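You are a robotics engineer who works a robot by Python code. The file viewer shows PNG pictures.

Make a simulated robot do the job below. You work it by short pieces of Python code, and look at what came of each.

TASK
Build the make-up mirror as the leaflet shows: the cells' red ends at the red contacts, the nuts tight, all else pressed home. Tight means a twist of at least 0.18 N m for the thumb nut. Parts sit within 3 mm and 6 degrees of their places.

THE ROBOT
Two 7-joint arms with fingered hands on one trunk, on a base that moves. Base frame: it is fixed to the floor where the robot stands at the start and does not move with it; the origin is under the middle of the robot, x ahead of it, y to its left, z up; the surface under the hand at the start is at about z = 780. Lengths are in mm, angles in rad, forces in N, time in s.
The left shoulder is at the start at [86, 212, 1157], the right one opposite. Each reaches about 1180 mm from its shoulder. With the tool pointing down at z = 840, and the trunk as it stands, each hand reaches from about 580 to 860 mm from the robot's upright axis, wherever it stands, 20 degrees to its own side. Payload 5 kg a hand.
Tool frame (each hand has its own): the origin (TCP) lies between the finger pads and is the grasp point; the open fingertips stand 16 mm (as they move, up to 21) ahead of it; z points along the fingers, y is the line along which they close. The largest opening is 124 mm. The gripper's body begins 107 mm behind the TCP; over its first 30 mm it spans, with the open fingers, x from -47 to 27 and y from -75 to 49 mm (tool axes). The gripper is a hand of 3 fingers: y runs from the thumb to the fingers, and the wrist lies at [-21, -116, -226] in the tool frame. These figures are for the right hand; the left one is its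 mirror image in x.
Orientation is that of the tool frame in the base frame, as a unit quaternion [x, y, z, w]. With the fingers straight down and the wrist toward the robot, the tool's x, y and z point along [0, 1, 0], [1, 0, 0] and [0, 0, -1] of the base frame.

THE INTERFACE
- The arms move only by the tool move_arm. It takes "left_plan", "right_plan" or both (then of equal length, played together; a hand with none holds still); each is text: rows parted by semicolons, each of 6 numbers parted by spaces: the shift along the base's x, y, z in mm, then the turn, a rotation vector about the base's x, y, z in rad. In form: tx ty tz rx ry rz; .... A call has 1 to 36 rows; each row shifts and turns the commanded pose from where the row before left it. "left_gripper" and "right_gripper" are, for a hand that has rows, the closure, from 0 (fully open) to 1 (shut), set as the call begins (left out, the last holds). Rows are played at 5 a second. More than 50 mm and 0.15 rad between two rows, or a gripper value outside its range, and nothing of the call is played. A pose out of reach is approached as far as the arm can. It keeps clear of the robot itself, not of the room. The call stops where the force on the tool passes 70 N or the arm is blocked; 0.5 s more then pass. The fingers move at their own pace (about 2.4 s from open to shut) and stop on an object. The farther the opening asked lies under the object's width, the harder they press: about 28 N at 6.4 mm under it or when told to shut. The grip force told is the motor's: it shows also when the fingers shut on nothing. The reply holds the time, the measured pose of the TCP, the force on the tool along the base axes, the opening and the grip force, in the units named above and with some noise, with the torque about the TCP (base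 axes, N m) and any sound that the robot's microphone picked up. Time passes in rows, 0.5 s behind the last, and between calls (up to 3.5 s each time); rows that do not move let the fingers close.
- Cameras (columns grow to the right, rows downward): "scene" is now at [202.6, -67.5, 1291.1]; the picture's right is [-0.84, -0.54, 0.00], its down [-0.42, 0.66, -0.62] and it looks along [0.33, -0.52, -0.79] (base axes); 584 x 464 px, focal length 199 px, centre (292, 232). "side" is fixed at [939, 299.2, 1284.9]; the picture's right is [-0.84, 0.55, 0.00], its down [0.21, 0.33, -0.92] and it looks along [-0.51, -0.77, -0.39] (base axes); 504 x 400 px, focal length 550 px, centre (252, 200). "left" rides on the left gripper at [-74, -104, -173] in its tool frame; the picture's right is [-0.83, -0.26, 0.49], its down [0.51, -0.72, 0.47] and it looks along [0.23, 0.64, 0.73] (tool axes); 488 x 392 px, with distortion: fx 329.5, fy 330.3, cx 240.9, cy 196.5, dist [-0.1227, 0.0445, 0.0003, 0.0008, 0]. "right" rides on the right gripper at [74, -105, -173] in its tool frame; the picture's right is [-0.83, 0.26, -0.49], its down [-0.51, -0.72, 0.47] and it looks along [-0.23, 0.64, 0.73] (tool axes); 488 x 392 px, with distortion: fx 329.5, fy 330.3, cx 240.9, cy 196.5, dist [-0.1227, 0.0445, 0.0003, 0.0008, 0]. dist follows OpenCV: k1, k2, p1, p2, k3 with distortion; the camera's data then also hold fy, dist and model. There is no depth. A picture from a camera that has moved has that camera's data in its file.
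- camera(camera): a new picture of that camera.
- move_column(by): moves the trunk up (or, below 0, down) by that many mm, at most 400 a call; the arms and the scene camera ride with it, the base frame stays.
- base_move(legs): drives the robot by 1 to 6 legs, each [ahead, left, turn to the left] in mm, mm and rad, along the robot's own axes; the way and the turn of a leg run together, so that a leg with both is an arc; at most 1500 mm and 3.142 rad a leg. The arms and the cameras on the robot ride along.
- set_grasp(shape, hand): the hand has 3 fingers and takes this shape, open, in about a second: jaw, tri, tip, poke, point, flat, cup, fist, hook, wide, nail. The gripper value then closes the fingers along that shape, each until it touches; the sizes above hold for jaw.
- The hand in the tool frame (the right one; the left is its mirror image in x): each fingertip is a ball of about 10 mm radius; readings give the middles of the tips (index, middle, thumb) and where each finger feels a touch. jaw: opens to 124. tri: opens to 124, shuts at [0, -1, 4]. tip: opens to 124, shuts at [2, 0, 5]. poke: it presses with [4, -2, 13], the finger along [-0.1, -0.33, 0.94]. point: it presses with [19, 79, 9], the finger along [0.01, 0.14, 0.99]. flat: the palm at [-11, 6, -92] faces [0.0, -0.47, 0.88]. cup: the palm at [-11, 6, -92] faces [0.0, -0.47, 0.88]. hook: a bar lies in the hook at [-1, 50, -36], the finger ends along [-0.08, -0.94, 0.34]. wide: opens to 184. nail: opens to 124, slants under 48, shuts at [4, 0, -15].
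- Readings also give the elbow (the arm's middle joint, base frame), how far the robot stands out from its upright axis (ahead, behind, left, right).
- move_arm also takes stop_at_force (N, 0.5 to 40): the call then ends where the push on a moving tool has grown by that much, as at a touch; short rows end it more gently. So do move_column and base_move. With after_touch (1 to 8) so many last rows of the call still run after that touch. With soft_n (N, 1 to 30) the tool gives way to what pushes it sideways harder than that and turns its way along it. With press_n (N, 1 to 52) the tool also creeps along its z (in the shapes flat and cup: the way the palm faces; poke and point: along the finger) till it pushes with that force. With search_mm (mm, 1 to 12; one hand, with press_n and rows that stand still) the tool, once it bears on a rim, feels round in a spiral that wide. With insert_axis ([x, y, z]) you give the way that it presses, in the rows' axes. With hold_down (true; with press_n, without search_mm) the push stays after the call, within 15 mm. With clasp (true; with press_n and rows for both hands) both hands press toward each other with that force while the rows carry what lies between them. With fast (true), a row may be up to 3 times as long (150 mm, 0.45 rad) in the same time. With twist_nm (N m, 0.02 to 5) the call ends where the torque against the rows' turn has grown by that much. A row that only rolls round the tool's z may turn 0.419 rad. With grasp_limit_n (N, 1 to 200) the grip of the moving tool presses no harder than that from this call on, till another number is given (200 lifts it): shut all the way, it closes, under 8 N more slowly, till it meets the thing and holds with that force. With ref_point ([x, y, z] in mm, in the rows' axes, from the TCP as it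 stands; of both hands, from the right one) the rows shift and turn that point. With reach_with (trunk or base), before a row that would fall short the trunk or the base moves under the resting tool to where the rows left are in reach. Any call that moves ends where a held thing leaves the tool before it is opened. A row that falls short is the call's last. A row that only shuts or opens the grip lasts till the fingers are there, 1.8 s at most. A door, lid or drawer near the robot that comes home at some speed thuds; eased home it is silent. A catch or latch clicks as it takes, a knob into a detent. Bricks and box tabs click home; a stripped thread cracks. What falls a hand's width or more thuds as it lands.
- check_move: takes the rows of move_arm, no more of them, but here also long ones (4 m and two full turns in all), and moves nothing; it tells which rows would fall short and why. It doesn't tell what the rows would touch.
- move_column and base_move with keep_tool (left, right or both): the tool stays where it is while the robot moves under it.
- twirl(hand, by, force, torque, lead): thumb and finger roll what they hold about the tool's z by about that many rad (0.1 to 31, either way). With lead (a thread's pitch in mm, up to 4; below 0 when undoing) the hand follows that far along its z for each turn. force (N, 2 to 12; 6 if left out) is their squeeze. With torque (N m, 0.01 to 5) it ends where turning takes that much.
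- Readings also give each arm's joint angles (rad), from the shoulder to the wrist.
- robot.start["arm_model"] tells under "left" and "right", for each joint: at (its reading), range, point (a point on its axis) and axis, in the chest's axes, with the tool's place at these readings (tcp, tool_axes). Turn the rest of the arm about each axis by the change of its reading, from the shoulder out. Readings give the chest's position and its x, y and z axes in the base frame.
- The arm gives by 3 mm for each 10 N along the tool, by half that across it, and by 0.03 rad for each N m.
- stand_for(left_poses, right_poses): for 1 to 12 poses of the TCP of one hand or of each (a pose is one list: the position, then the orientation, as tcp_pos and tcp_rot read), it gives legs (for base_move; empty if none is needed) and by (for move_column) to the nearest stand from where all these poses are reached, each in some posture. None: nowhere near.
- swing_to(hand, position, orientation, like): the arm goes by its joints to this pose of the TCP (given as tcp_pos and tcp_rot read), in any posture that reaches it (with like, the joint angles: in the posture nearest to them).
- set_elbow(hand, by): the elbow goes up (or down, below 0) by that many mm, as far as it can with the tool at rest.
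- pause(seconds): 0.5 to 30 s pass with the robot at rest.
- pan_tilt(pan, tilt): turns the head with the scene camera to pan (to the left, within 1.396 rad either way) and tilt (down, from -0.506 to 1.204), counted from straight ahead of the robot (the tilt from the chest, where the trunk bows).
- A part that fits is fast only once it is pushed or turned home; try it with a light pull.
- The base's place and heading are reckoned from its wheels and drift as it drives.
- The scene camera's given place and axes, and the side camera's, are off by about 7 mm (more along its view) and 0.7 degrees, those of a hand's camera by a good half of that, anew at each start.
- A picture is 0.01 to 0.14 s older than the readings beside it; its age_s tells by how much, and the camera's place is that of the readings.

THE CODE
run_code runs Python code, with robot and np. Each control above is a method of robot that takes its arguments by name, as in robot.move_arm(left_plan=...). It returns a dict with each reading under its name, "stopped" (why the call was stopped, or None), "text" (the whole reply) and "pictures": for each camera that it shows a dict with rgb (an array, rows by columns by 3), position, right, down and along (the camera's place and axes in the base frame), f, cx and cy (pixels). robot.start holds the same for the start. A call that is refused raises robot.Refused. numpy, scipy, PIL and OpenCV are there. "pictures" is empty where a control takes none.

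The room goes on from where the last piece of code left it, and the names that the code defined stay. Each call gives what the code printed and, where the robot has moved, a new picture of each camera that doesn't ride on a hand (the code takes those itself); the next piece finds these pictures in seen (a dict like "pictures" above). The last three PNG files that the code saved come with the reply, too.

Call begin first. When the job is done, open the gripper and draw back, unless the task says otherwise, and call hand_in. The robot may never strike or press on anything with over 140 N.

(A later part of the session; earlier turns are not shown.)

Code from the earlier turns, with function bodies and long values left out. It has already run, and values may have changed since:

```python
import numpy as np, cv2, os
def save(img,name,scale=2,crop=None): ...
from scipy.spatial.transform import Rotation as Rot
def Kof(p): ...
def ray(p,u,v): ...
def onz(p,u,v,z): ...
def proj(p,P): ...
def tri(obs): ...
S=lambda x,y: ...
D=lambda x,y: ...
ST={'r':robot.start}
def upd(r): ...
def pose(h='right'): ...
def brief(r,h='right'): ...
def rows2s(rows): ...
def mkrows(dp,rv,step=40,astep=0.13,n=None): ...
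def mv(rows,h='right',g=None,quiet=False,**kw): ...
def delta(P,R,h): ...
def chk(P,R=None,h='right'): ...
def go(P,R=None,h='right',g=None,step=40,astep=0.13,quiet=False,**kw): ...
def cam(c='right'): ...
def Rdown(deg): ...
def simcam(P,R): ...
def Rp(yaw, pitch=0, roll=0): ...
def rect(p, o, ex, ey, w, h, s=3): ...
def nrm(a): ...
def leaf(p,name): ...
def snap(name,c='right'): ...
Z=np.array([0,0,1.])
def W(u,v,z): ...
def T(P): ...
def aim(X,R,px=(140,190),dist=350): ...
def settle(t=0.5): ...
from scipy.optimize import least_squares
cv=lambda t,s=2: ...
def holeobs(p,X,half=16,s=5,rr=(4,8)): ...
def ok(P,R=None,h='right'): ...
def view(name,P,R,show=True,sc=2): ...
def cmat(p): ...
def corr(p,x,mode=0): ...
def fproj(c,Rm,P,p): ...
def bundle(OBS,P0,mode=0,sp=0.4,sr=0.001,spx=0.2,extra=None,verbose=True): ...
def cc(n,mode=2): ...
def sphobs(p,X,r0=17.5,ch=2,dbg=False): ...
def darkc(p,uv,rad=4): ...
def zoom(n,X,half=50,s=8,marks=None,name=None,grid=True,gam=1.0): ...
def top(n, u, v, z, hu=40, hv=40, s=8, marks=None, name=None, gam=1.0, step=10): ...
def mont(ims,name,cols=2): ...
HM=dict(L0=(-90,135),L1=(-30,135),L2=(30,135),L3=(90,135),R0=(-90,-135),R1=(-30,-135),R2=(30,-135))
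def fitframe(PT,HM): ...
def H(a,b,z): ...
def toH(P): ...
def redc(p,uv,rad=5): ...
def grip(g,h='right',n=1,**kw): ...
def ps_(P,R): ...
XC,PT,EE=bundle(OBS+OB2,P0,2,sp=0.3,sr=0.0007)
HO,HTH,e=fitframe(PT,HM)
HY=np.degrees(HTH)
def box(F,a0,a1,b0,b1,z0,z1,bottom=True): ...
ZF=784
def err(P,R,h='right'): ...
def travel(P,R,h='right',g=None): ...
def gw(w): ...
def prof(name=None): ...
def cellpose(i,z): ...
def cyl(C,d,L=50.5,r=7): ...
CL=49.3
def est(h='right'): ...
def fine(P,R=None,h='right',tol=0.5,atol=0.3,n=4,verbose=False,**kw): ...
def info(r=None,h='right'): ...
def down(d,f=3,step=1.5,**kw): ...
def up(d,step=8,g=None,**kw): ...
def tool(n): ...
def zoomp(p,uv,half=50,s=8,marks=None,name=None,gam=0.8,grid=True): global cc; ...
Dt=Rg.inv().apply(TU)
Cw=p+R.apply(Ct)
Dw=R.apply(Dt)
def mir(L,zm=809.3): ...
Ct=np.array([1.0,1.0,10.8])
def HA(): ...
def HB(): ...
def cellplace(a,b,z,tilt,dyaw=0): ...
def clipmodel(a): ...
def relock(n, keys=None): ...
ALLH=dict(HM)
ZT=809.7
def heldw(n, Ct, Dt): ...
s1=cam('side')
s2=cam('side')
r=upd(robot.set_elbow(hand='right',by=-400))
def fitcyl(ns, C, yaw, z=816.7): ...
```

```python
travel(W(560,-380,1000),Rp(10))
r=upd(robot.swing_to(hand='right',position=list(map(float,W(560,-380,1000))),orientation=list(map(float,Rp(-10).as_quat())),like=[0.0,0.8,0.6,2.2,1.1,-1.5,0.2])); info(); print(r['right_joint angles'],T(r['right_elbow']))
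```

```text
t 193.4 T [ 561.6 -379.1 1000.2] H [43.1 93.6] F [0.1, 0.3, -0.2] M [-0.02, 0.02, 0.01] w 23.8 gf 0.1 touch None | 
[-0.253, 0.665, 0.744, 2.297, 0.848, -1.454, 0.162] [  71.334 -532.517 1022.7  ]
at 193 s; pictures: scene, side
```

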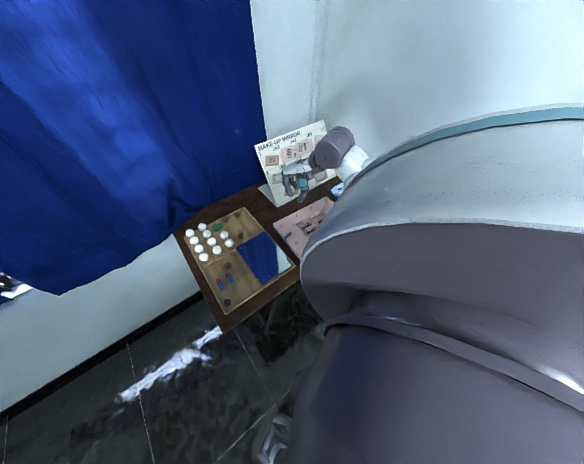

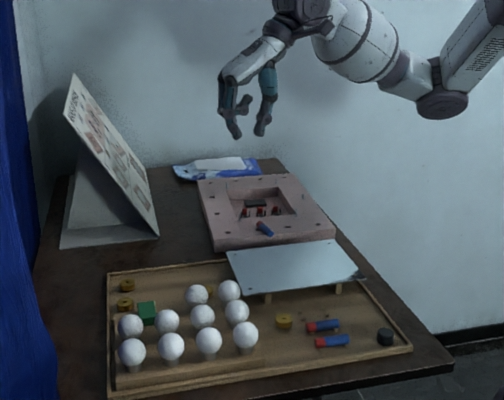

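```python
C=W(540.5,-323.5,816.7); R=Rp(-10.6,2.5)
P=C-R.apply([1.3,0.4,10])
travel(P+[0,0,30],R,g=gw(22))
print(fine(P+[0,0,16],R,n=3))
r=down(11,2.5)
t,_=est(); print('xy err',T(P-t).round(1))
print(fine(P+[0,0,3],R,n=1,tol=0.8))
r=down(6,2.5,step=0.75); zc=pose()[0][2]
r=grip(1,n=5,grasp_limit_n=3,press_n=2.5); info(); print(r['right_fingertips'])
Pg,Rg=est(); Ct=Rg.inv().apply(C-Pg); print('Ct',Ct)
r=up(5,2.5)
snap('e0')
for i in range(3):
    r=settle(2); info(); print(r['right_fingertips'])
snap('e1')
Dt=Rg.inv().apply([np.cos(np.radians(-97.6)),np.sin(np.radians(-97.6)),0])
mont([zoomp(tool(n),(220,255),45,8,marks=cyl(Ct,Dt,CL)) for n in ['e0','e1']],'a.png')
```

```text
(array([ 0.12, -0.64,  1.34]), array([-0.11, -0.08, -0.27]))
t 199.2 T [ 539.4 -323.8  830.8] H [ 18.9 148. ] F [0.9, 0.5, -0.5] M [-0.01, 0.01, -0.02] w 23.1 gf 0.1 touch None | 
xy err [ 1.1 -1.2 -4.6]
(array([-0.52,  0.3 ,  0.73]), array([0.18, 0.05, 0.05]))
t 201.0 T [ 540.2 -324.3  828.7] H [ 19.7 147.6] F [0.1, -0.1, -0.5] M [-0.02, 0.01, 0.01] w 23.1 gf 0.1 touch None | stopped in row 3 (right hand): the force on the tool changed by as much as was asked; the commanded pose now lies on the row's line, as far along as the tool got
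t 203.4 T [ 540.2 -324.2  828.6] H [ 19.7 147.7] F [0.09, -0.27, 2.8] M [-0.02, -0.02, -0.05] w 5.9 gf 2.7 touch [[1.9, 6.2, 7.5], None, [0.1, -5.0, 6.0]] | 
[[2.9, 13.5, 4.5], [-13.2, -4.1, -64.6], [0.4, -13.7, 3.6]]
Ct [ 0.731  0.214 12.112]
t 204.1 T [ 541.2 -324.9  831.8] H [ 20.7 147. ] F [0.4, -0.7, 0.8] M [0.0, 0.0, -0.03] w 5.6 gf 3.1 touch [[2.0, 7.0, 9.4], None, [1.4, -4.7, 8.5]] | 
t 206.1 T [ 541.3 -325.   831.7] H [ 20.8 147. ] F [0.14, -0.05, -0.19] M [-0.01, -0.01, 0.0] w 5.2 gf 3.1 touch [[1.9, 6.2, 8.4], None, [1.0, -5.2, 8.3]] | 
[[2.9, 13.5, 4.5], [-13.2, -4.1, -64.6], [1.9, -13.6, 4.2]]
t 208.1 T [ 541.3 -325.   831.7] H [ 20.8 147. ] F [-0.13, -0.17, -0.31] M [0.03, 0.02, -0.03] w 5.2 gf 3.3 touch [[1.8, 6.7, 8.6], None, [0.5, -4.6, 8.6]] | 
[[2.9, 13.5, 4.5], [-13.2, -4.1, -64.6], [0.1, -12.5, 4.0]]
t 210.1 T [ 541.3 -325.   831.7] H [ 20.8 147. ] F [0.23, 0.02, -0.25] M [0.0, 0.02, 0.0] w 5.2 gf 2.6 touch [[2.1, 6.8, 9.6], None, [1.5, -5.1, 7.8]] | 
[[2.9, 13.5, 4.5], [-13.2, -4.1, -64.6], [0.1, -12.5, 4.0]]
at 210 s; pictures: scene, side, a.png
```

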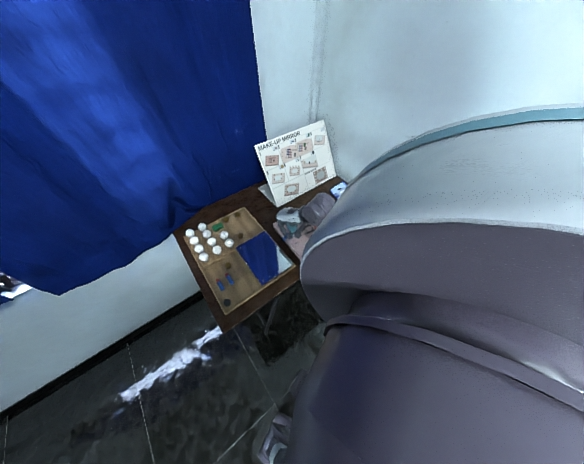

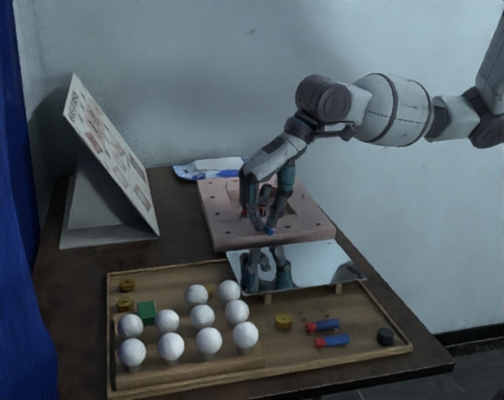

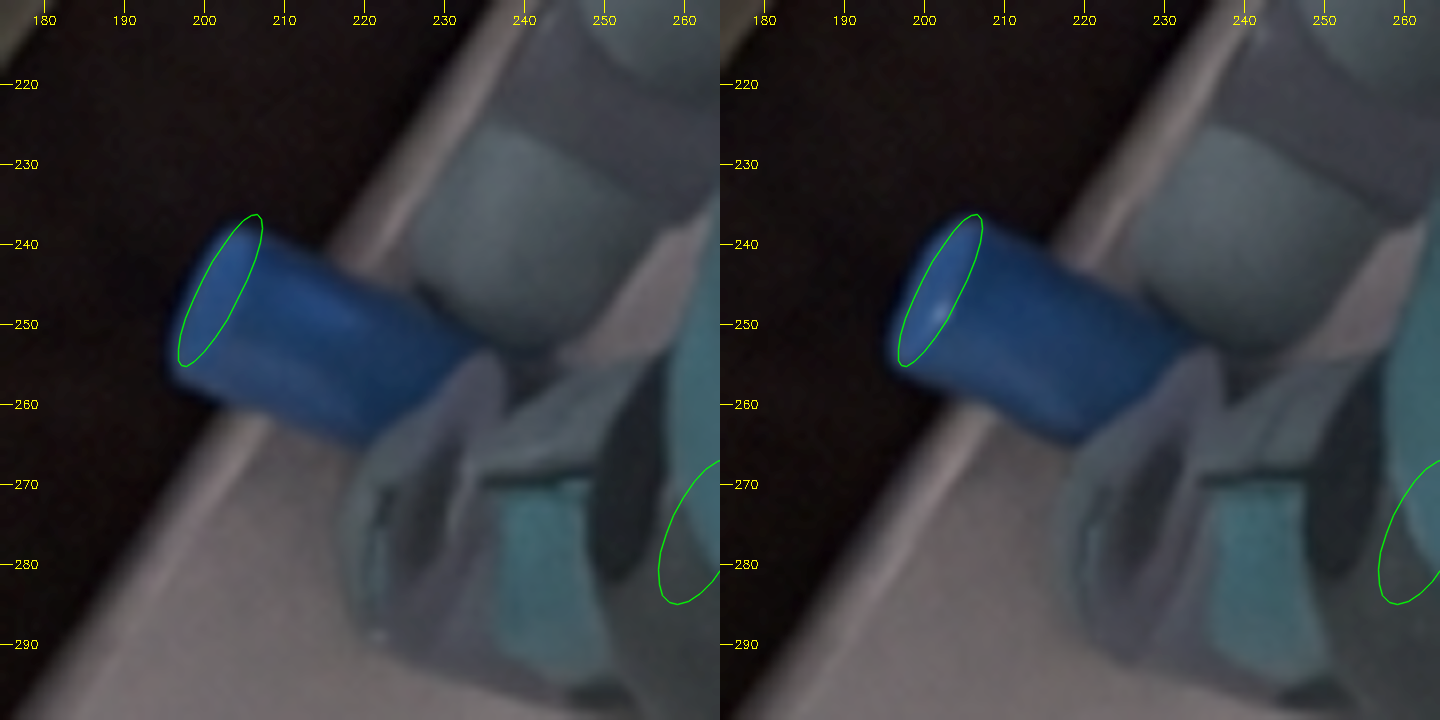

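```python
def glide(P,R=None,step=10,astep=0.04,h='right',g=None,**kw):
    # smooth start and stop
    t,q=est(h); dp=np.array(P)-t; rv=np.zeros(3) if R is None else (R*q.inv()).as_rotvec()
    n=int(np.ceil(max(np.linalg.norm(dp)/step,np.linalg.norm(rv)/astep)))
    w=[1.]*max(n,1) if n<3 else [0.33,0.67]+[1.]*(n-2)+[0.67,0.33]
    w=np.array(w)/sum(w); rows=[list(dp*k)+list(rv*k) for k in w]+[[0]*6]
    while rows:
        r=mv(rows[:36],h,g,True,**kw); rows=rows[36:]
        if r['stopped']: break
    info(r,h); return r
R=Rp(HY-3)
r=glide(H(10,118,832.5),R,step=6,astep=0.03)
r=mv([[0]*6]*10,quiet=True,press_n=7); info(); print(r['right_fingertips'])
r=up(7,2); r=settle(); info(); print(r['right_fingertips'])
snap('e2'); zoomp(tool('e2'),(220,255),45,8,marks=cyl(Ct,Dt,CL),name='a.png')
```

```text
t 212.6 T [ 528.  -352.9  833.6] H [  8.6 118.6] F [0.4, -0.7, -0.2] M [-0.01, -0.02, 0.01] w 5.2 gf 3.0 touch [[2.2, 7.4, 8.6], None, [0.7, -5.3, 7.5]] | 
t 215.0 T [ 528.  -353.2  829.7] H [  8.6 118.3] F [0.02, 0.14, 4.97] M [0.02, -0.05, 0.0] w 5.3 gf 3.0 touch [[1.7, 7.4, 9.0], None, [1.3, -5.9, 8.3]] | 
[[2.9, 13.5, 4.5], [-13.2, -4.1, -64.6], [0.1, -12.5, 4.0]]
t 216.0 T [ 529.2 -354.6  832.2] H [  9.8 116.9] F [-0.1, -0.4, -0.4] M [-0.01, 0.01, 0.01] w 4.9 gf 3.0 touch [[2.1, 5.7, 9.4], None, [-0.3, -4.1, 7.9]] | 
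t 216.5 T [ 529.3 -354.5  832.1] H [  9.9 117. ] F [-0.45, -0.04, -0.38] M [-0.01, 0.03, 0.04] w 4.9 gf 2.9 touch [[1.4, 6.7, 9.6], None, [0.7, -5.2, 8.1]] | 
[[2.9, 13.5, 4.5], [-13.2, -4.1, -64.6], [-1.5, -12.3, 4.6]]
at 217 s; pictures: scene, side, a.png
```

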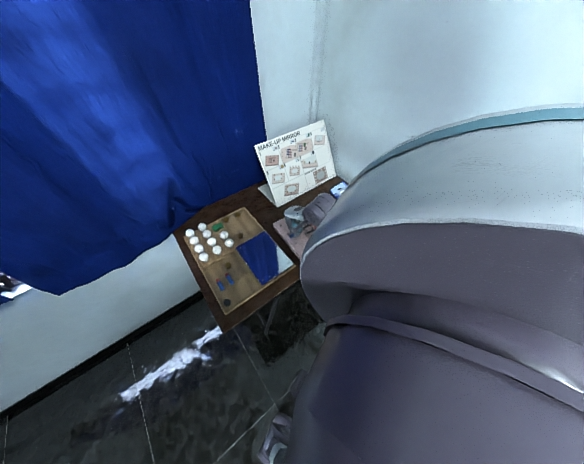

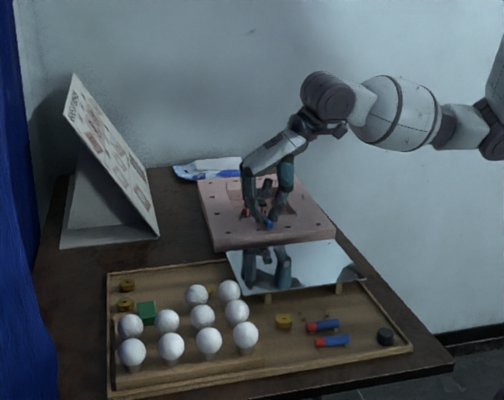

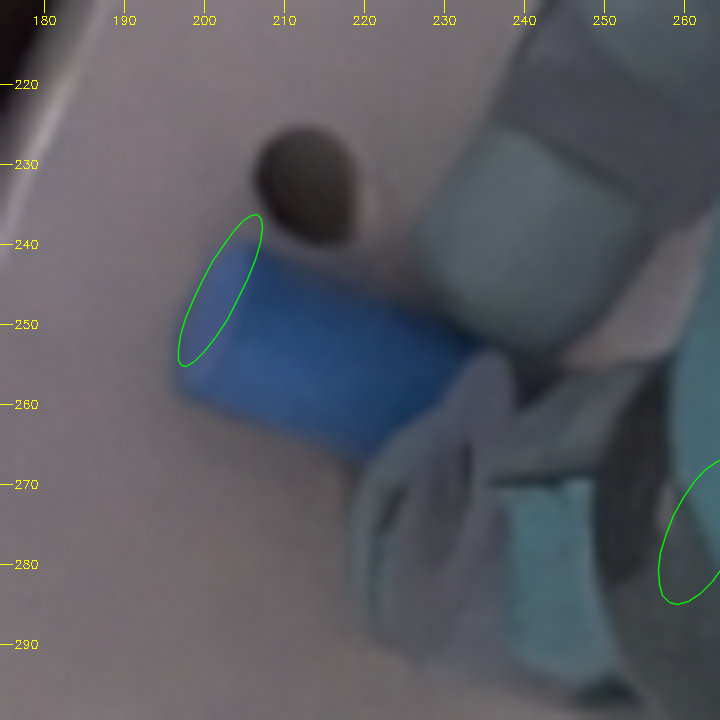

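```python
r=down(4,1.5,step=0.5)
r=grip(gw(22),n=2); info()
snap('e3'); r=settle(1.5); snap('e4'); relock('e4',['L0','L1','L2','L3'])
zoomp(tool('e3'),(220,255),45,8,name='a.png')
top('e4',528,-350,816.7,40,45,8,gam=0.8,name='b.png')
```

```text
t 218.5 T [ 528.4 -353.6  829.7] H [  9.  117.9] F [-0.8, -0.4, 0.9] M [-0.01, 0.01, 0.01] w 4.5 gf 3.1 touch [[2.0, 6.0, 8.6], None, [0.5, -5.2, 7.4]] | stopped in row 7 (right hand): the force on the tool changed by as much as was asked; the commanded pose now lies on the row's line, as far along as the tool got
t 220.1 T [ 528.4 -353.6  829.4] H [  9.  117.9] F [-0.01, -0.12, 0.34] M [0.01, -0.03, -0.02] w 21.2 gf 0.0 touch None | 
relock e4 ['L1', 'L3'] shift [0.31 0.25 0.25] rot mrad [ 0.  -0.1  0.2] rms 0.04
at 222 s; pictures: scene, side, a.png, b.png
```

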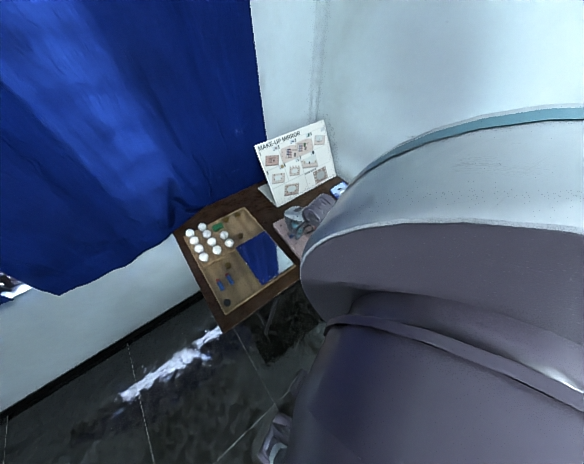

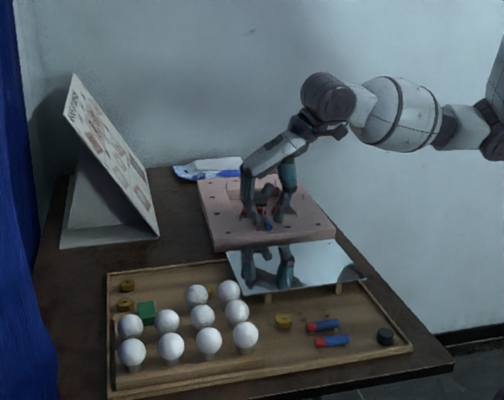

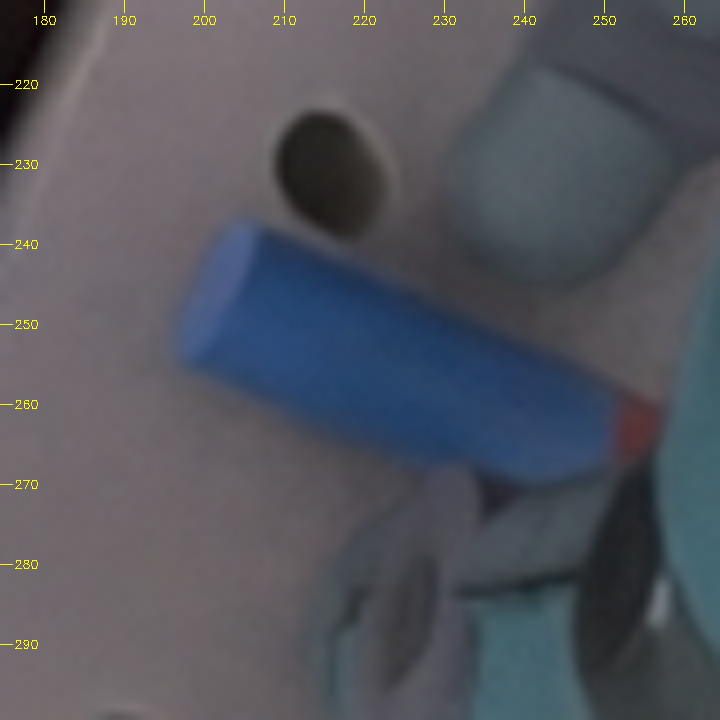

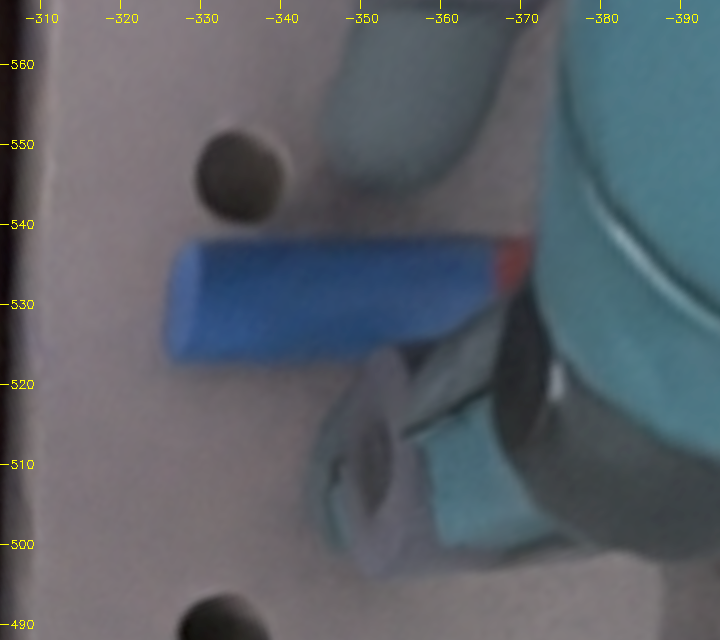

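```python
C=W(530.5,-352.3,816.7); R=Rp(-22.5)
P=C-R.apply([1.2,0.4,10.6])
r=up(3,1.5)
print(fine(P+[0,0,3],R,n=3,tol=0.6))
r=down(6,2.5,step=0.75)
r=mv([[0]*6]*4,quiet=True,press_n=4); info()
r=grip(1,n=5,grasp_limit_n=3.5,press_n=4); info(); print(r['right_fingertips'])
Pg,Rg=est(); Ct=Rg.inv().apply(C-Pg); print('Ct',Ct)
Dt=Rg.inv().apply([np.cos(np.radians(-109.5)),np.sin(np.radians(-109.5)),0])
r=up(9,2); r=settle(); info(); print(r['right_fingertips'])
snap('e5'); zoomp(tool('e5'),(220,255),45,8,marks=cyl(Ct,Dt,CL),name='a.png')
```

```text
t 222.2 T [ 528.7 -353.2  833.7] H [  9.2 118.3] F [-0.2, 0.6, -0.5] M [-0.01, -0.04, -0.02] w 21.2 gf 0.1 touch None | 
(array([-0.04,  0.18, -0.09]), array([-0.03,  0.1 , -0.15]))
t 225.4 T [ 530.6 -353.4  827.6] H [ 11.2 118.1] F [0.2, -0.3, 0.9] M [-0.02, -0.03, -0.01] w 21.2 gf 0.1 touch [[6.3, 22.9, 17.0], None, None] | stopped in row 6 (right hand): the force on the tool changed by as much as was asked; the commanded pose now lies on the row's line, as far along as the tool got
t 226.6 T [ 530.8 -353.5  827.5] H [ 11.4 118.1] F [-0.37, 0.13, 3.69] M [0.01, -0.03, -0.02] w 21.0 gf 0.0 touch [[6.3, 23.4, 17.0], None, [5.0, -25.7, 16.8]] | 
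t 228.1 T [ 531.1 -353.5  828.7] H [ 11.7 118.1] F [0.8, -0.84, 4.41] M [-0.02, -0.09, -0.01] w 4.4 gf 2.7 touch [[3.2, 12.4, 13.3], None, [1.0, -6.0, 6.9]] | 
[[2.7, 13.1, 5.6], [-11.6, -4.2, -64.4], [0.1, -14.4, 4.0]]
Ct [ 1.11  -0.435 12.151]
t 229.4 T [ 532.  -354.3  836.6] H [ 12.6 117.3] F [0.2, 0.2, -0.8] M [0.02, 0.01, 0.0] w 3.8 gf 3.4 touch [[0.6, 5.9, 7.4], None, [0.9, -6.2, 7.3]] | 
t 229.9 T [ 532.1 -354.3  836.6] H [ 12.7 117.3] F [-0.57, 0.4, -0.09] M [0.0, 0.0, 0.05] w 3.8 gf 3.7 touch [[2.3, 6.1, 7.4], None, [1.6, -5.6, 6.2]] | 
[[2.7, 13.0, 5.7], [-12.1, -3.2, -65.5], [0.1, -15.4, 4.6]]
at 230 s; pictures: scene, side, a.png
```

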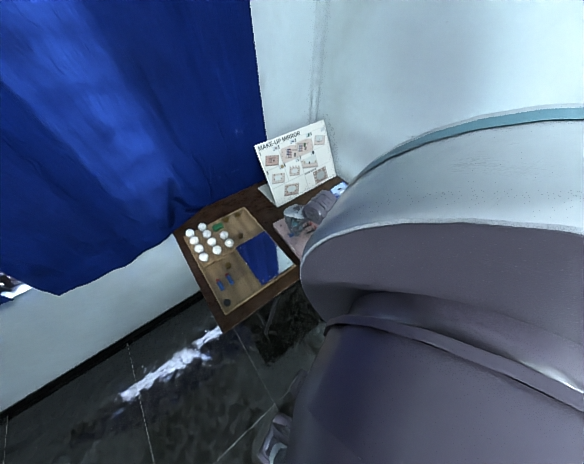

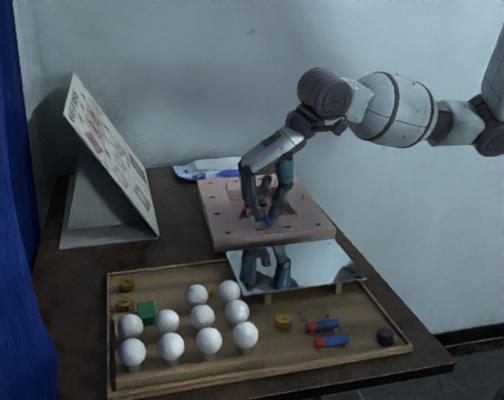

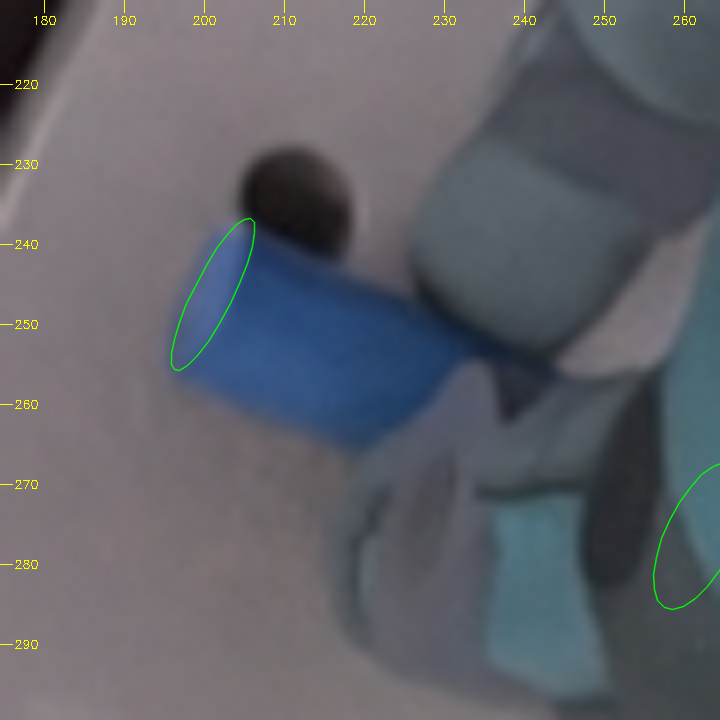

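```python
Ct=np.array([1.2,-0.5,11.5])
r=glide(*cellplace(15,36,826,0),step=9)
assert not r['stopped']
r=glide(*cellplace(33,34,818,8),step=6,astep=0.03)
assert not r['stopped']
r=glide(*cellplace(33,34,808,8),step=3,stop_at_force=3)
print(r['right_fingertips'])
def cellcheck(n,a,name='a.png'):
    snap(n); relock(n)
    Cw,Dw=heldw(n,Ct,Dt); print('cell at',toH(Cw).round(1),'yaw',np.degrees(Dw@HA()).round(1),'slope',np.degrees(Dw[2]).round(1))
    zoom(n,(205,255),60,10,marks=cyl(Cw,Dw,CL)+clipmodel(a),name=name,gam=0.7)
    return Cw,Dw
Cw,Dw=cellcheck('e6',34)
```

```text
t 232.6 T [ 532.1 -435.1  837.4] H [15.7 36.5] F [1.0, 0.3, 0.3] M [-0.01, 0.01, 0.03] w 8.6 gf 3.8 touch [[1.7, 6.7, 7.2], None, [0.7, -6.0, 5.6]] | 
t 234.7 T [ 545.8 -440.   828.5] H [29.5 32.2] F [-0.3, 0.0, 0.4] M [-0.03, 0.02, 0.01] w 6.1 gf 4.2 touch [[0.9, 5.7, 7.8], None, [0.6, -6.9, 7.2]] | 
t 236.6 T [ 548.8 -438.6  820.3] H [32.5 33.6] F [0.2, 0.5, -0.5] M [-0.01, -0.02, -0.01] w 6.3 gf 3.0 touch [[2.2, 5.8, 8.3], None, [1.1, -6.0, 6.3]] | 
[[3.5, 13.8, 6.0], [-12.1, -3.2, -65.5], [0.3, -15.7, 4.0]]
relock e6 ['L1', 'L2', 'L3', 'R3', 'B1'] shift [-1.29  0.33 -0.18] rot mrad [ 0.3  0.1 -1.6] rms 0.18
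cell at [ 32.8  34.8 808.7] yaw -0.3 slope 0.2
at 237 s; pictures: scene, side, a.png
```

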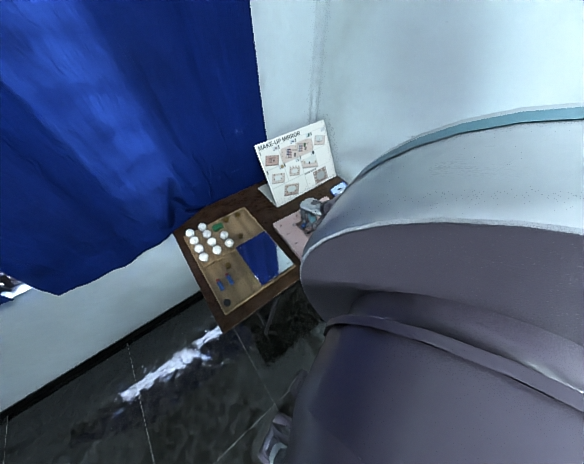

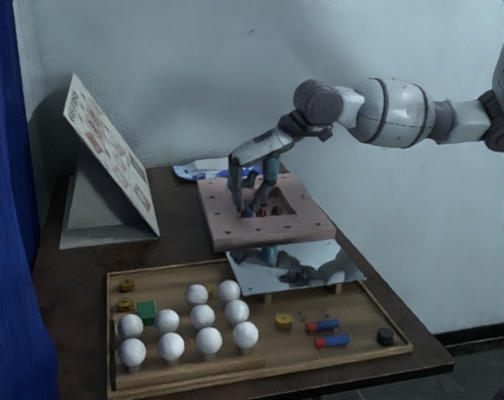

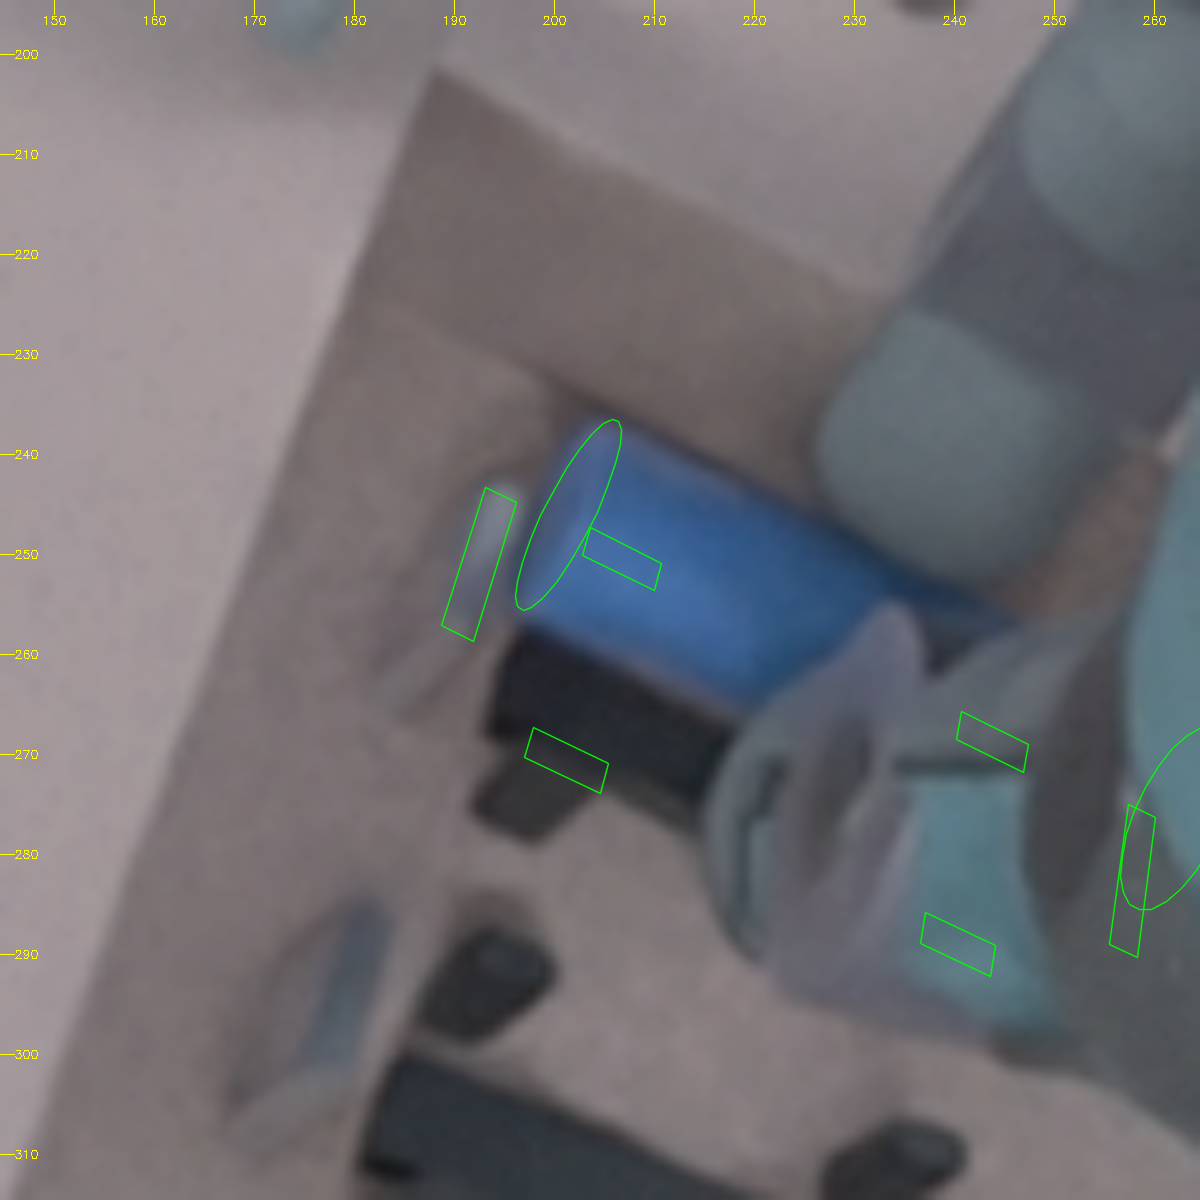

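```python
def shiftH(da,db,dz=0,n=1,**kw):
    d=(da*HA()+db*HB()+dz*Z)/n
    return mv([list(d)+[0,0,0]]*n+[[0]*6],quiet=True,**kw)
shiftH(0.3,-0.9,-1.5)
snap('e7'); relock('e7'); Cw,Dw=heldw('e7',Ct,Dt); c=toH(Cw); print(c)
if abs(c[1]-33.9)>0.5:
    shiftH(0,(33.9-c[1])*0.8,-0.5); snap('e7'); relock('e7'); Cw,Dw=heldw('e7',Ct,Dt); c=toH(Cw); print(c)
r=down(c[2]-794,2.5,step=1)
Cw,Dw=cellcheck('e8',34)
```

```text
relock e7 ['L1', 'L2', 'L3', 'R3', 'B1'] shift [-0.57 -0.5  -0.04] rot mrad [ 0.6 -0.2 -1.2] rms 0.14
[ 33.697  34.207 807.511]
t 239.3 T [ 549.  -440.2  813. ] H [32.7 32.1] F [-1.1, -0.6, 0.8] M [0.04, 0.0, -0.02] w 5.8 gf 4.0 touch [[3.4, 6.3, 8.1], None, [2.0, -6.1, 7.7]] | stopped in row 9 (right hand): the force on the tool changed by as much as was asked; the commanded pose now lies on the row's line, as far along as the tool got
relock e8 ['L1', 'L2', 'L3', 'B1'] shift [-0.2  -0.07  0.45] rot mrad [ 0.1 -0.1 -1.2] rms 0.16
cell at [ 33.3  33.  802. ] yaw -0.3 slope 0.2
at 239 s; pictures: scene, side, a.png
```

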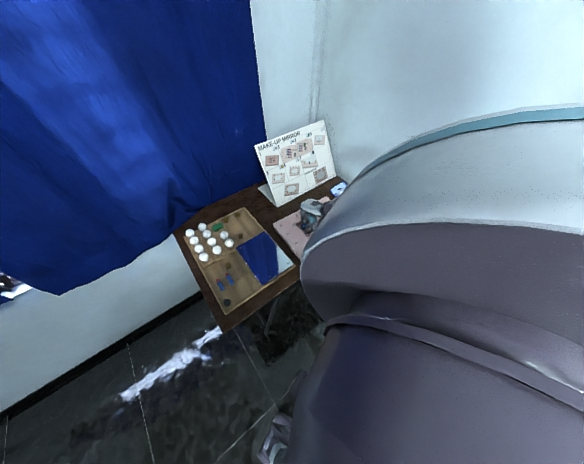

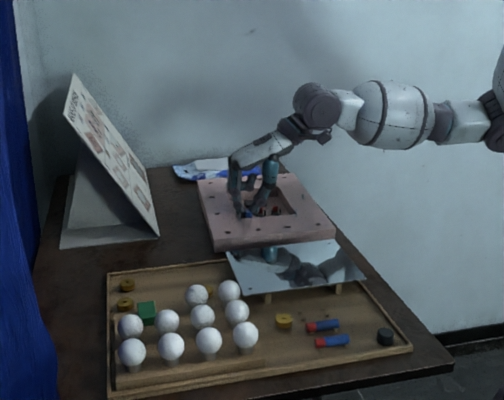

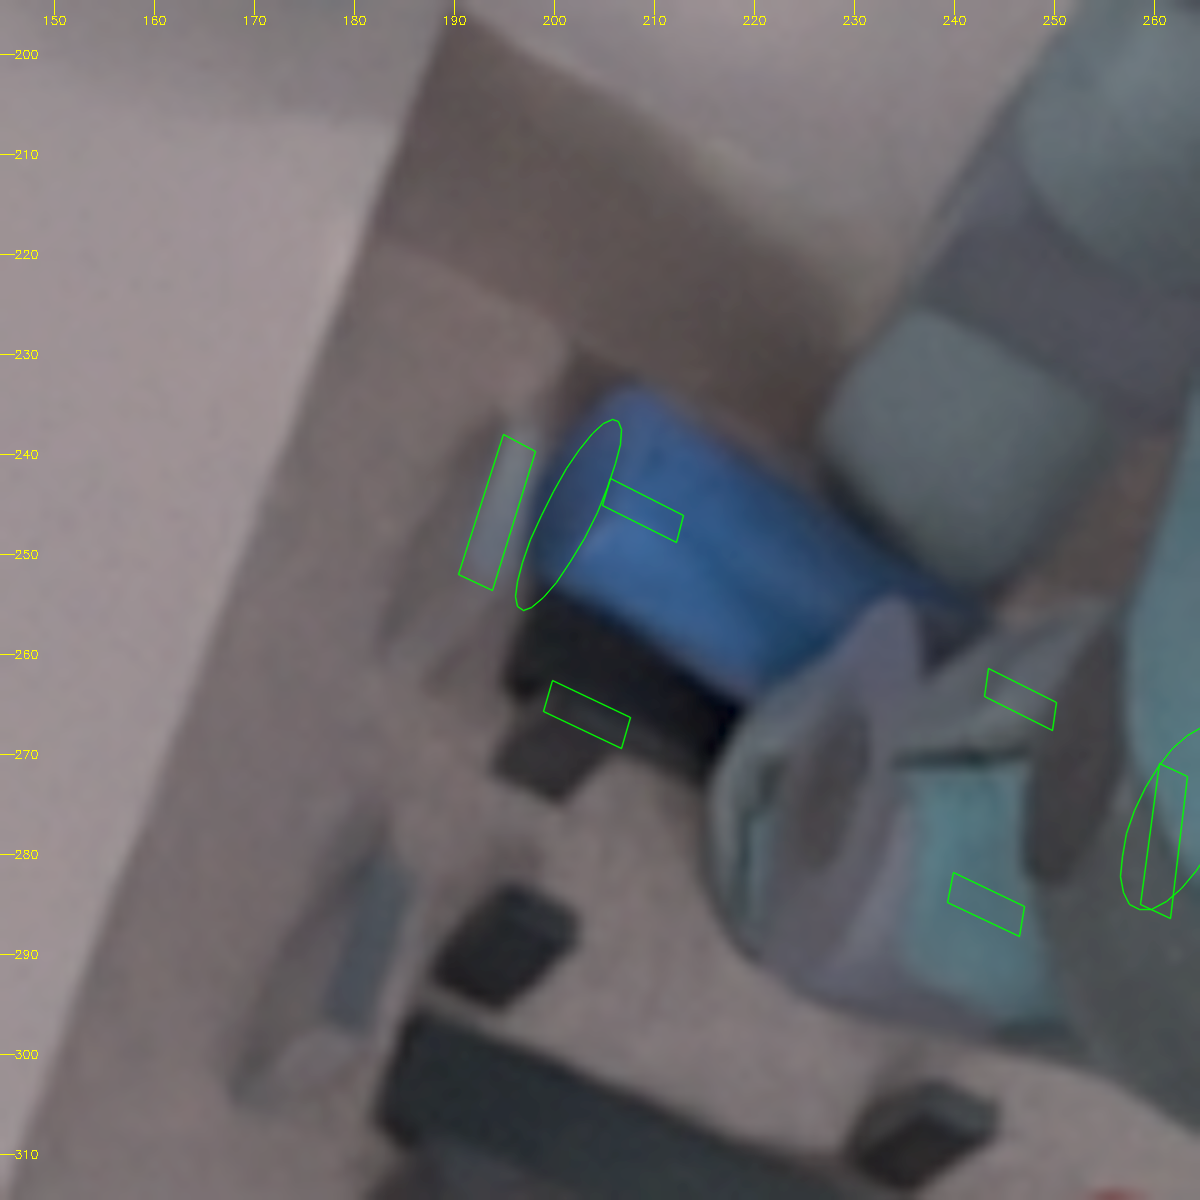

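```python
r=settle(0.7); info(); print(r['right_fingertips'])
snap('e9'); s=cam('side')
uv=proj(s,H(34,34,805))[0]
mont([zoomp(s,uv,24,15,gam=0.6),zoom('e9',(205,250),24,15,gam=0.7,grid=True)],'a.png')
```

```text
t 240.1 T [ 549.1 -440.3  813. ] H [32.9 32. ] F [-0.59, -0.88, 1.03] M [0.02, 0.04, -0.02] w 5.8 gf 3.1 touch [[2.3, 7.1, 8.1], None, [2.3, -5.9, 7.3]] | 
[[3.5, 13.8, 6.0], [-12.1, -3.2, -65.5], [-0.7, -14.2, 3.4]]
at 240 s; pictures: scene, side, a.png
```

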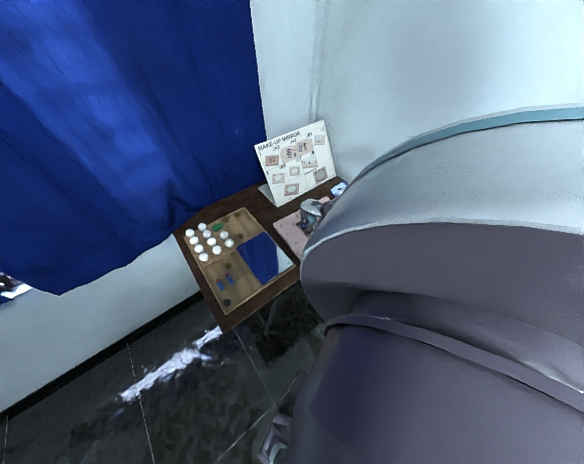

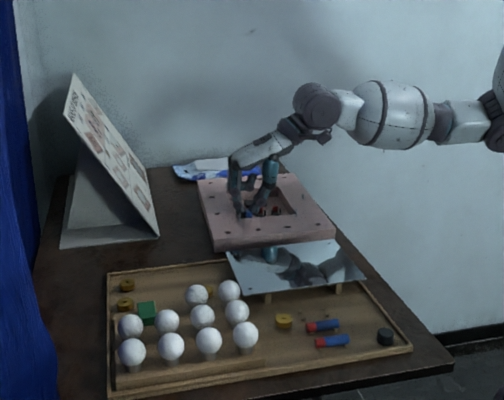

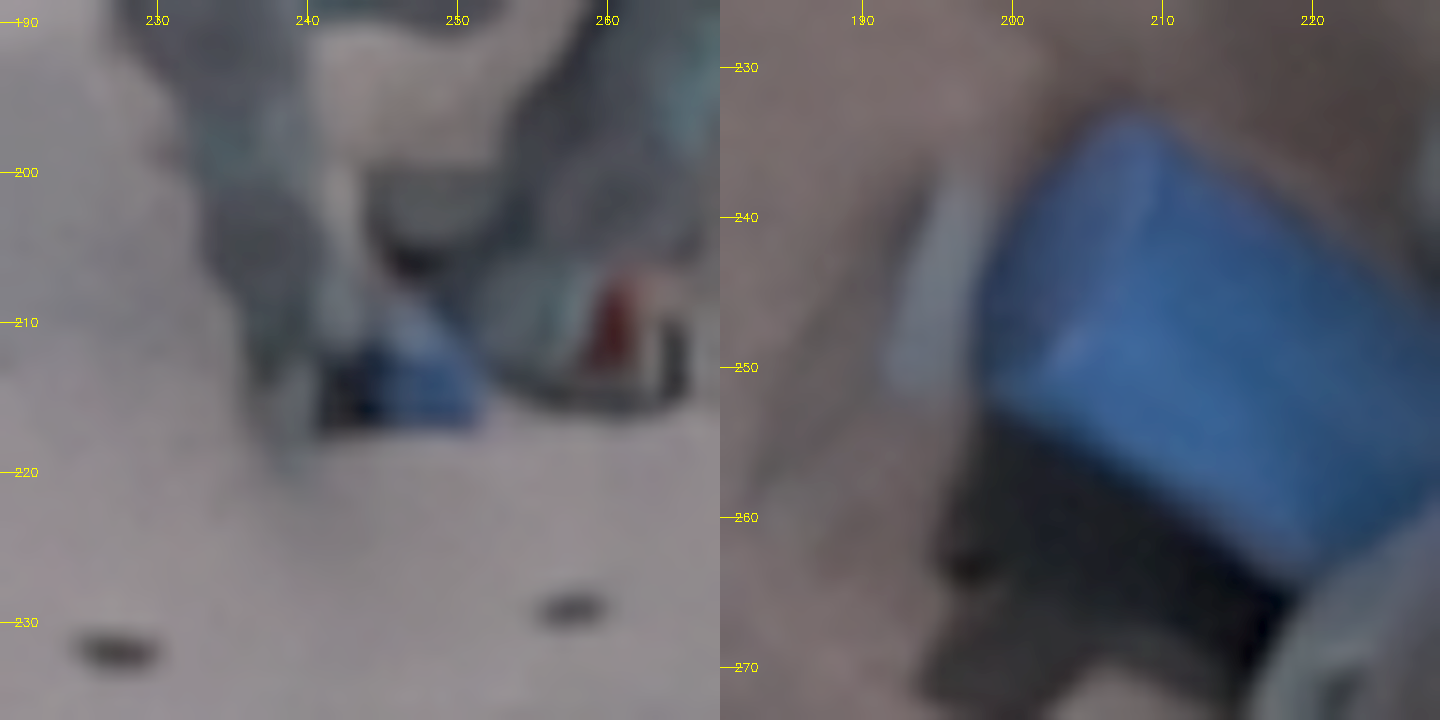

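```python
r=shiftH(0.3,-1.0,0,n=2); r=settle(0.6); info()
r=down(6,2.5,step=0.6); r=settle(0.6); info()
Cw,Dw=cellcheck('e10',34)
```

```text
t 241.3 T [ 549.1 -440.3  813. ] H [32.9 32. ] F [-0.39, -0.41, 1.03] M [0.02, -0.01, 0.03] w 5.8 gf 3.8 touch [[2.7, 6.5, 9.0], None, [1.5, -5.7, 6.6]] | 
t 242.5 T [ 548.9 -440.3  812.8] H [32.7 32. ] F [0.7, -0.9, 0.9] M [0.02, -0.01, -0.01] w 5.8 gf 3.8 touch [[3.3, 6.0, 8.7], None, [2.1, -5.3, 7.2]] | stopped in row 4 (right hand): the force on the tool changed by as much as was asked; the commanded pose now lies on the row's line, as far along as the tool got
t 243.1 T [ 548.9 -440.3  812.8] H [32.7 32. ] F [-0.22, -0.69, 1.14] M [0.03, 0.02, 0.0] w 5.8 gf 3.3 touch [[3.1, 6.5, 8.3], None, [2.1, -6.1, 7.0]] | 
relock e10 ['L1', 'L2', 'L3'] shift [-0.32 -0.11  0.5 ] rot mrad [ 0.2  0.1 -2.1] rms 0.25
cell at [ 33.1  32.8 801.9] yaw -0.3 slope 0.2
at 243 s; pictures: scene, side, a.png
```

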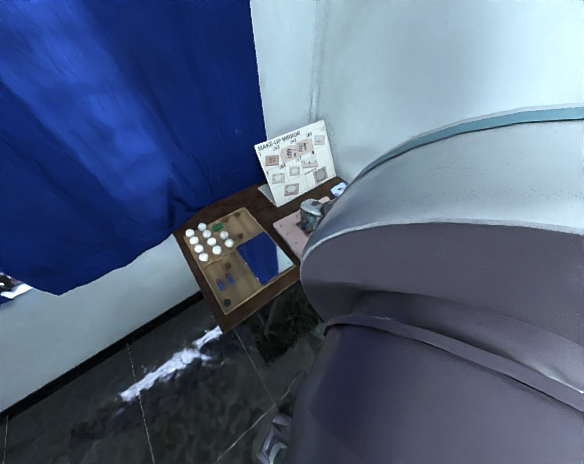

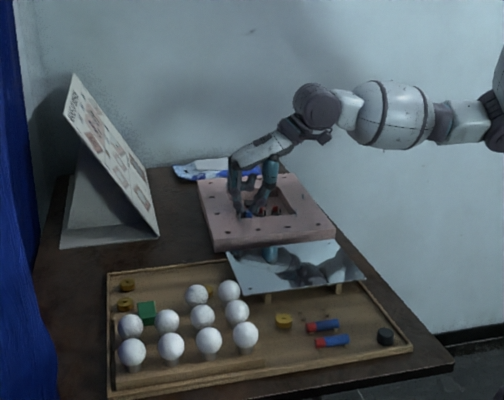

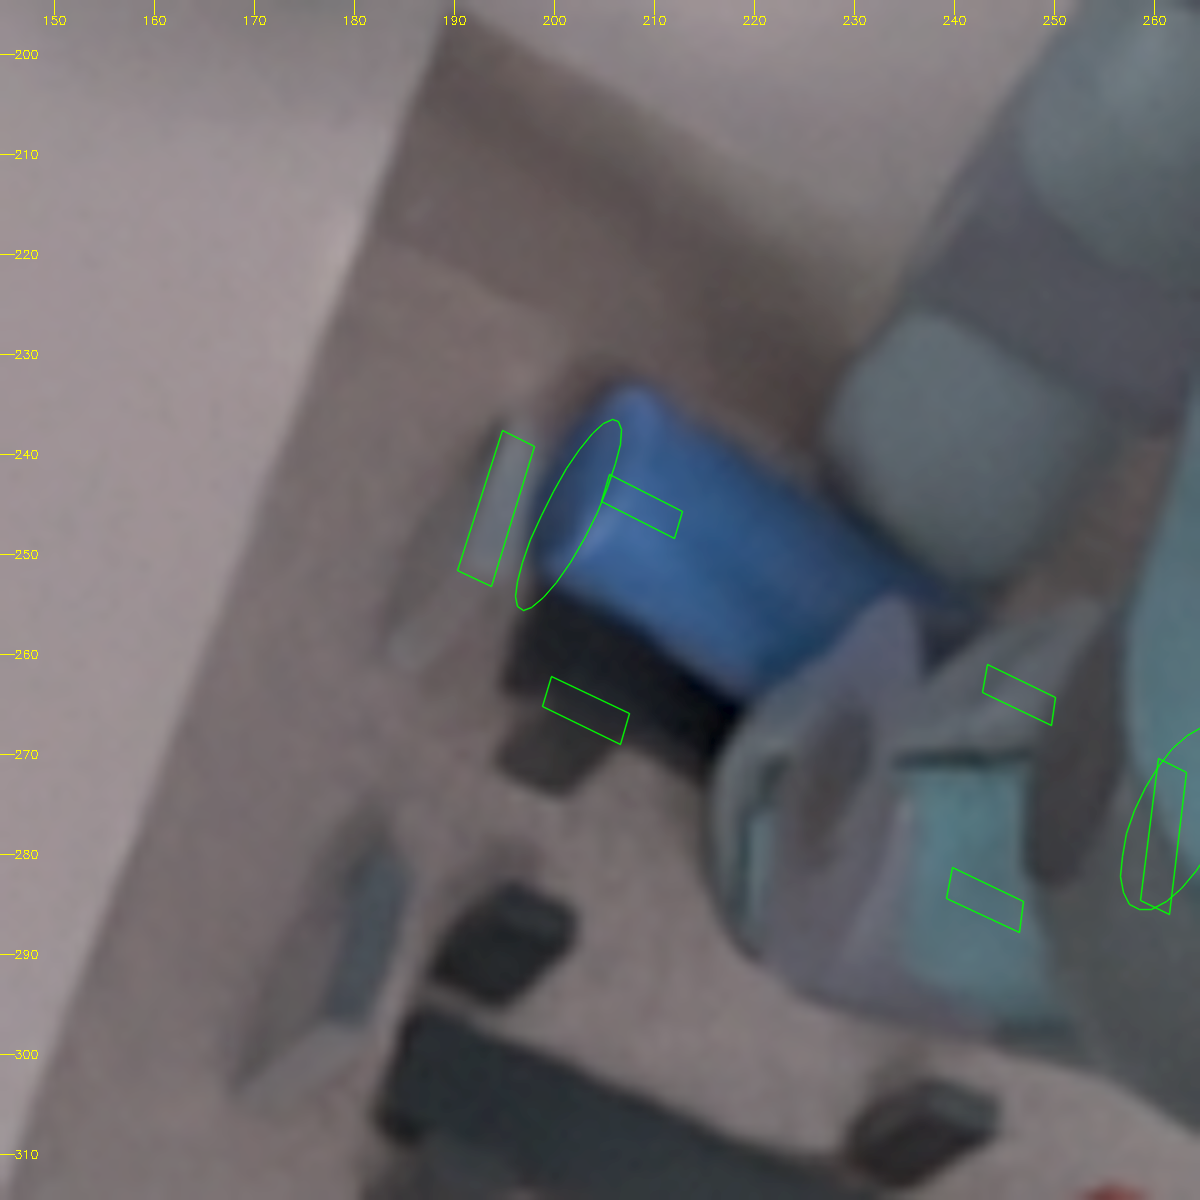

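```python
r=up(2,1); r=settle(0.6); info()
r=mv([list(-0.4*HB())+[0,0,0]]*10,quiet=True,stop_at_force=1.5); info(); r=settle(0.8); info()
F=np.array(r['right_mean force']); print('Fa,Fb',F@HA(),F@HB())
Cw,Dw=cellcheck('e11',34)
```

```text
t 243.9 T [ 551.1 -441.3  814.1] H [34.9 31. ] F [-0.2, 0.8, -1.4] M [-0.01, 0.01, 0.0] w 5.8 gf 3.9 touch [[3.4, 5.5, 7.8], None, [2.2, -6.4, 8.6]] | 
t 244.5 T [ 550.9 -441.4  813.9] H [34.7 30.9] F [0.02, -0.15, -0.21] M [0.01, -0.01, -0.02] w 5.8 gf 3.4 touch [[3.7, 6.0, 7.4], None, [2.1, -5.8, 8.6]] | 
t 245.7 T [ 550.1 -440.3  815.5] H [33.8 32. ] F [1.1, 0.6, 0.8] M [0.04, 0.0, -0.01] w 5.8 gf 3.4 touch [[3.3, 6.2, 8.4], None, [2.2, -6.5, 7.4]] | stopped in row 4 (right hand): the force on the tool changed by as much as was asked; the commanded pose now lies on the row's line, as far along as the tool got
t 246.5 T [ 550.1 -440.3  815.5] H [33.8 32. ] F [0.05, 1.05, -0.17] M [0.04, 0.0, -0.01] w 5.8 gf 3.4 touch [[2.6, 5.0, 7.5], None, [1.6, -6.0, 8.1]] | 
Fa,Fb -0.34888665630651616 0.9916038024590562
relock e11 ['L1', 'L2', 'L3', 'R2', 'B1'] shift [-1.2  -0.91 -0.52] rot mrad [-0.2  0.5 -0.6] rms 0.18
cell at [ 34.3  32.  803. ] yaw -0.3 slope 0.2
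at 247 s; pictures: scene, side, a.png
```

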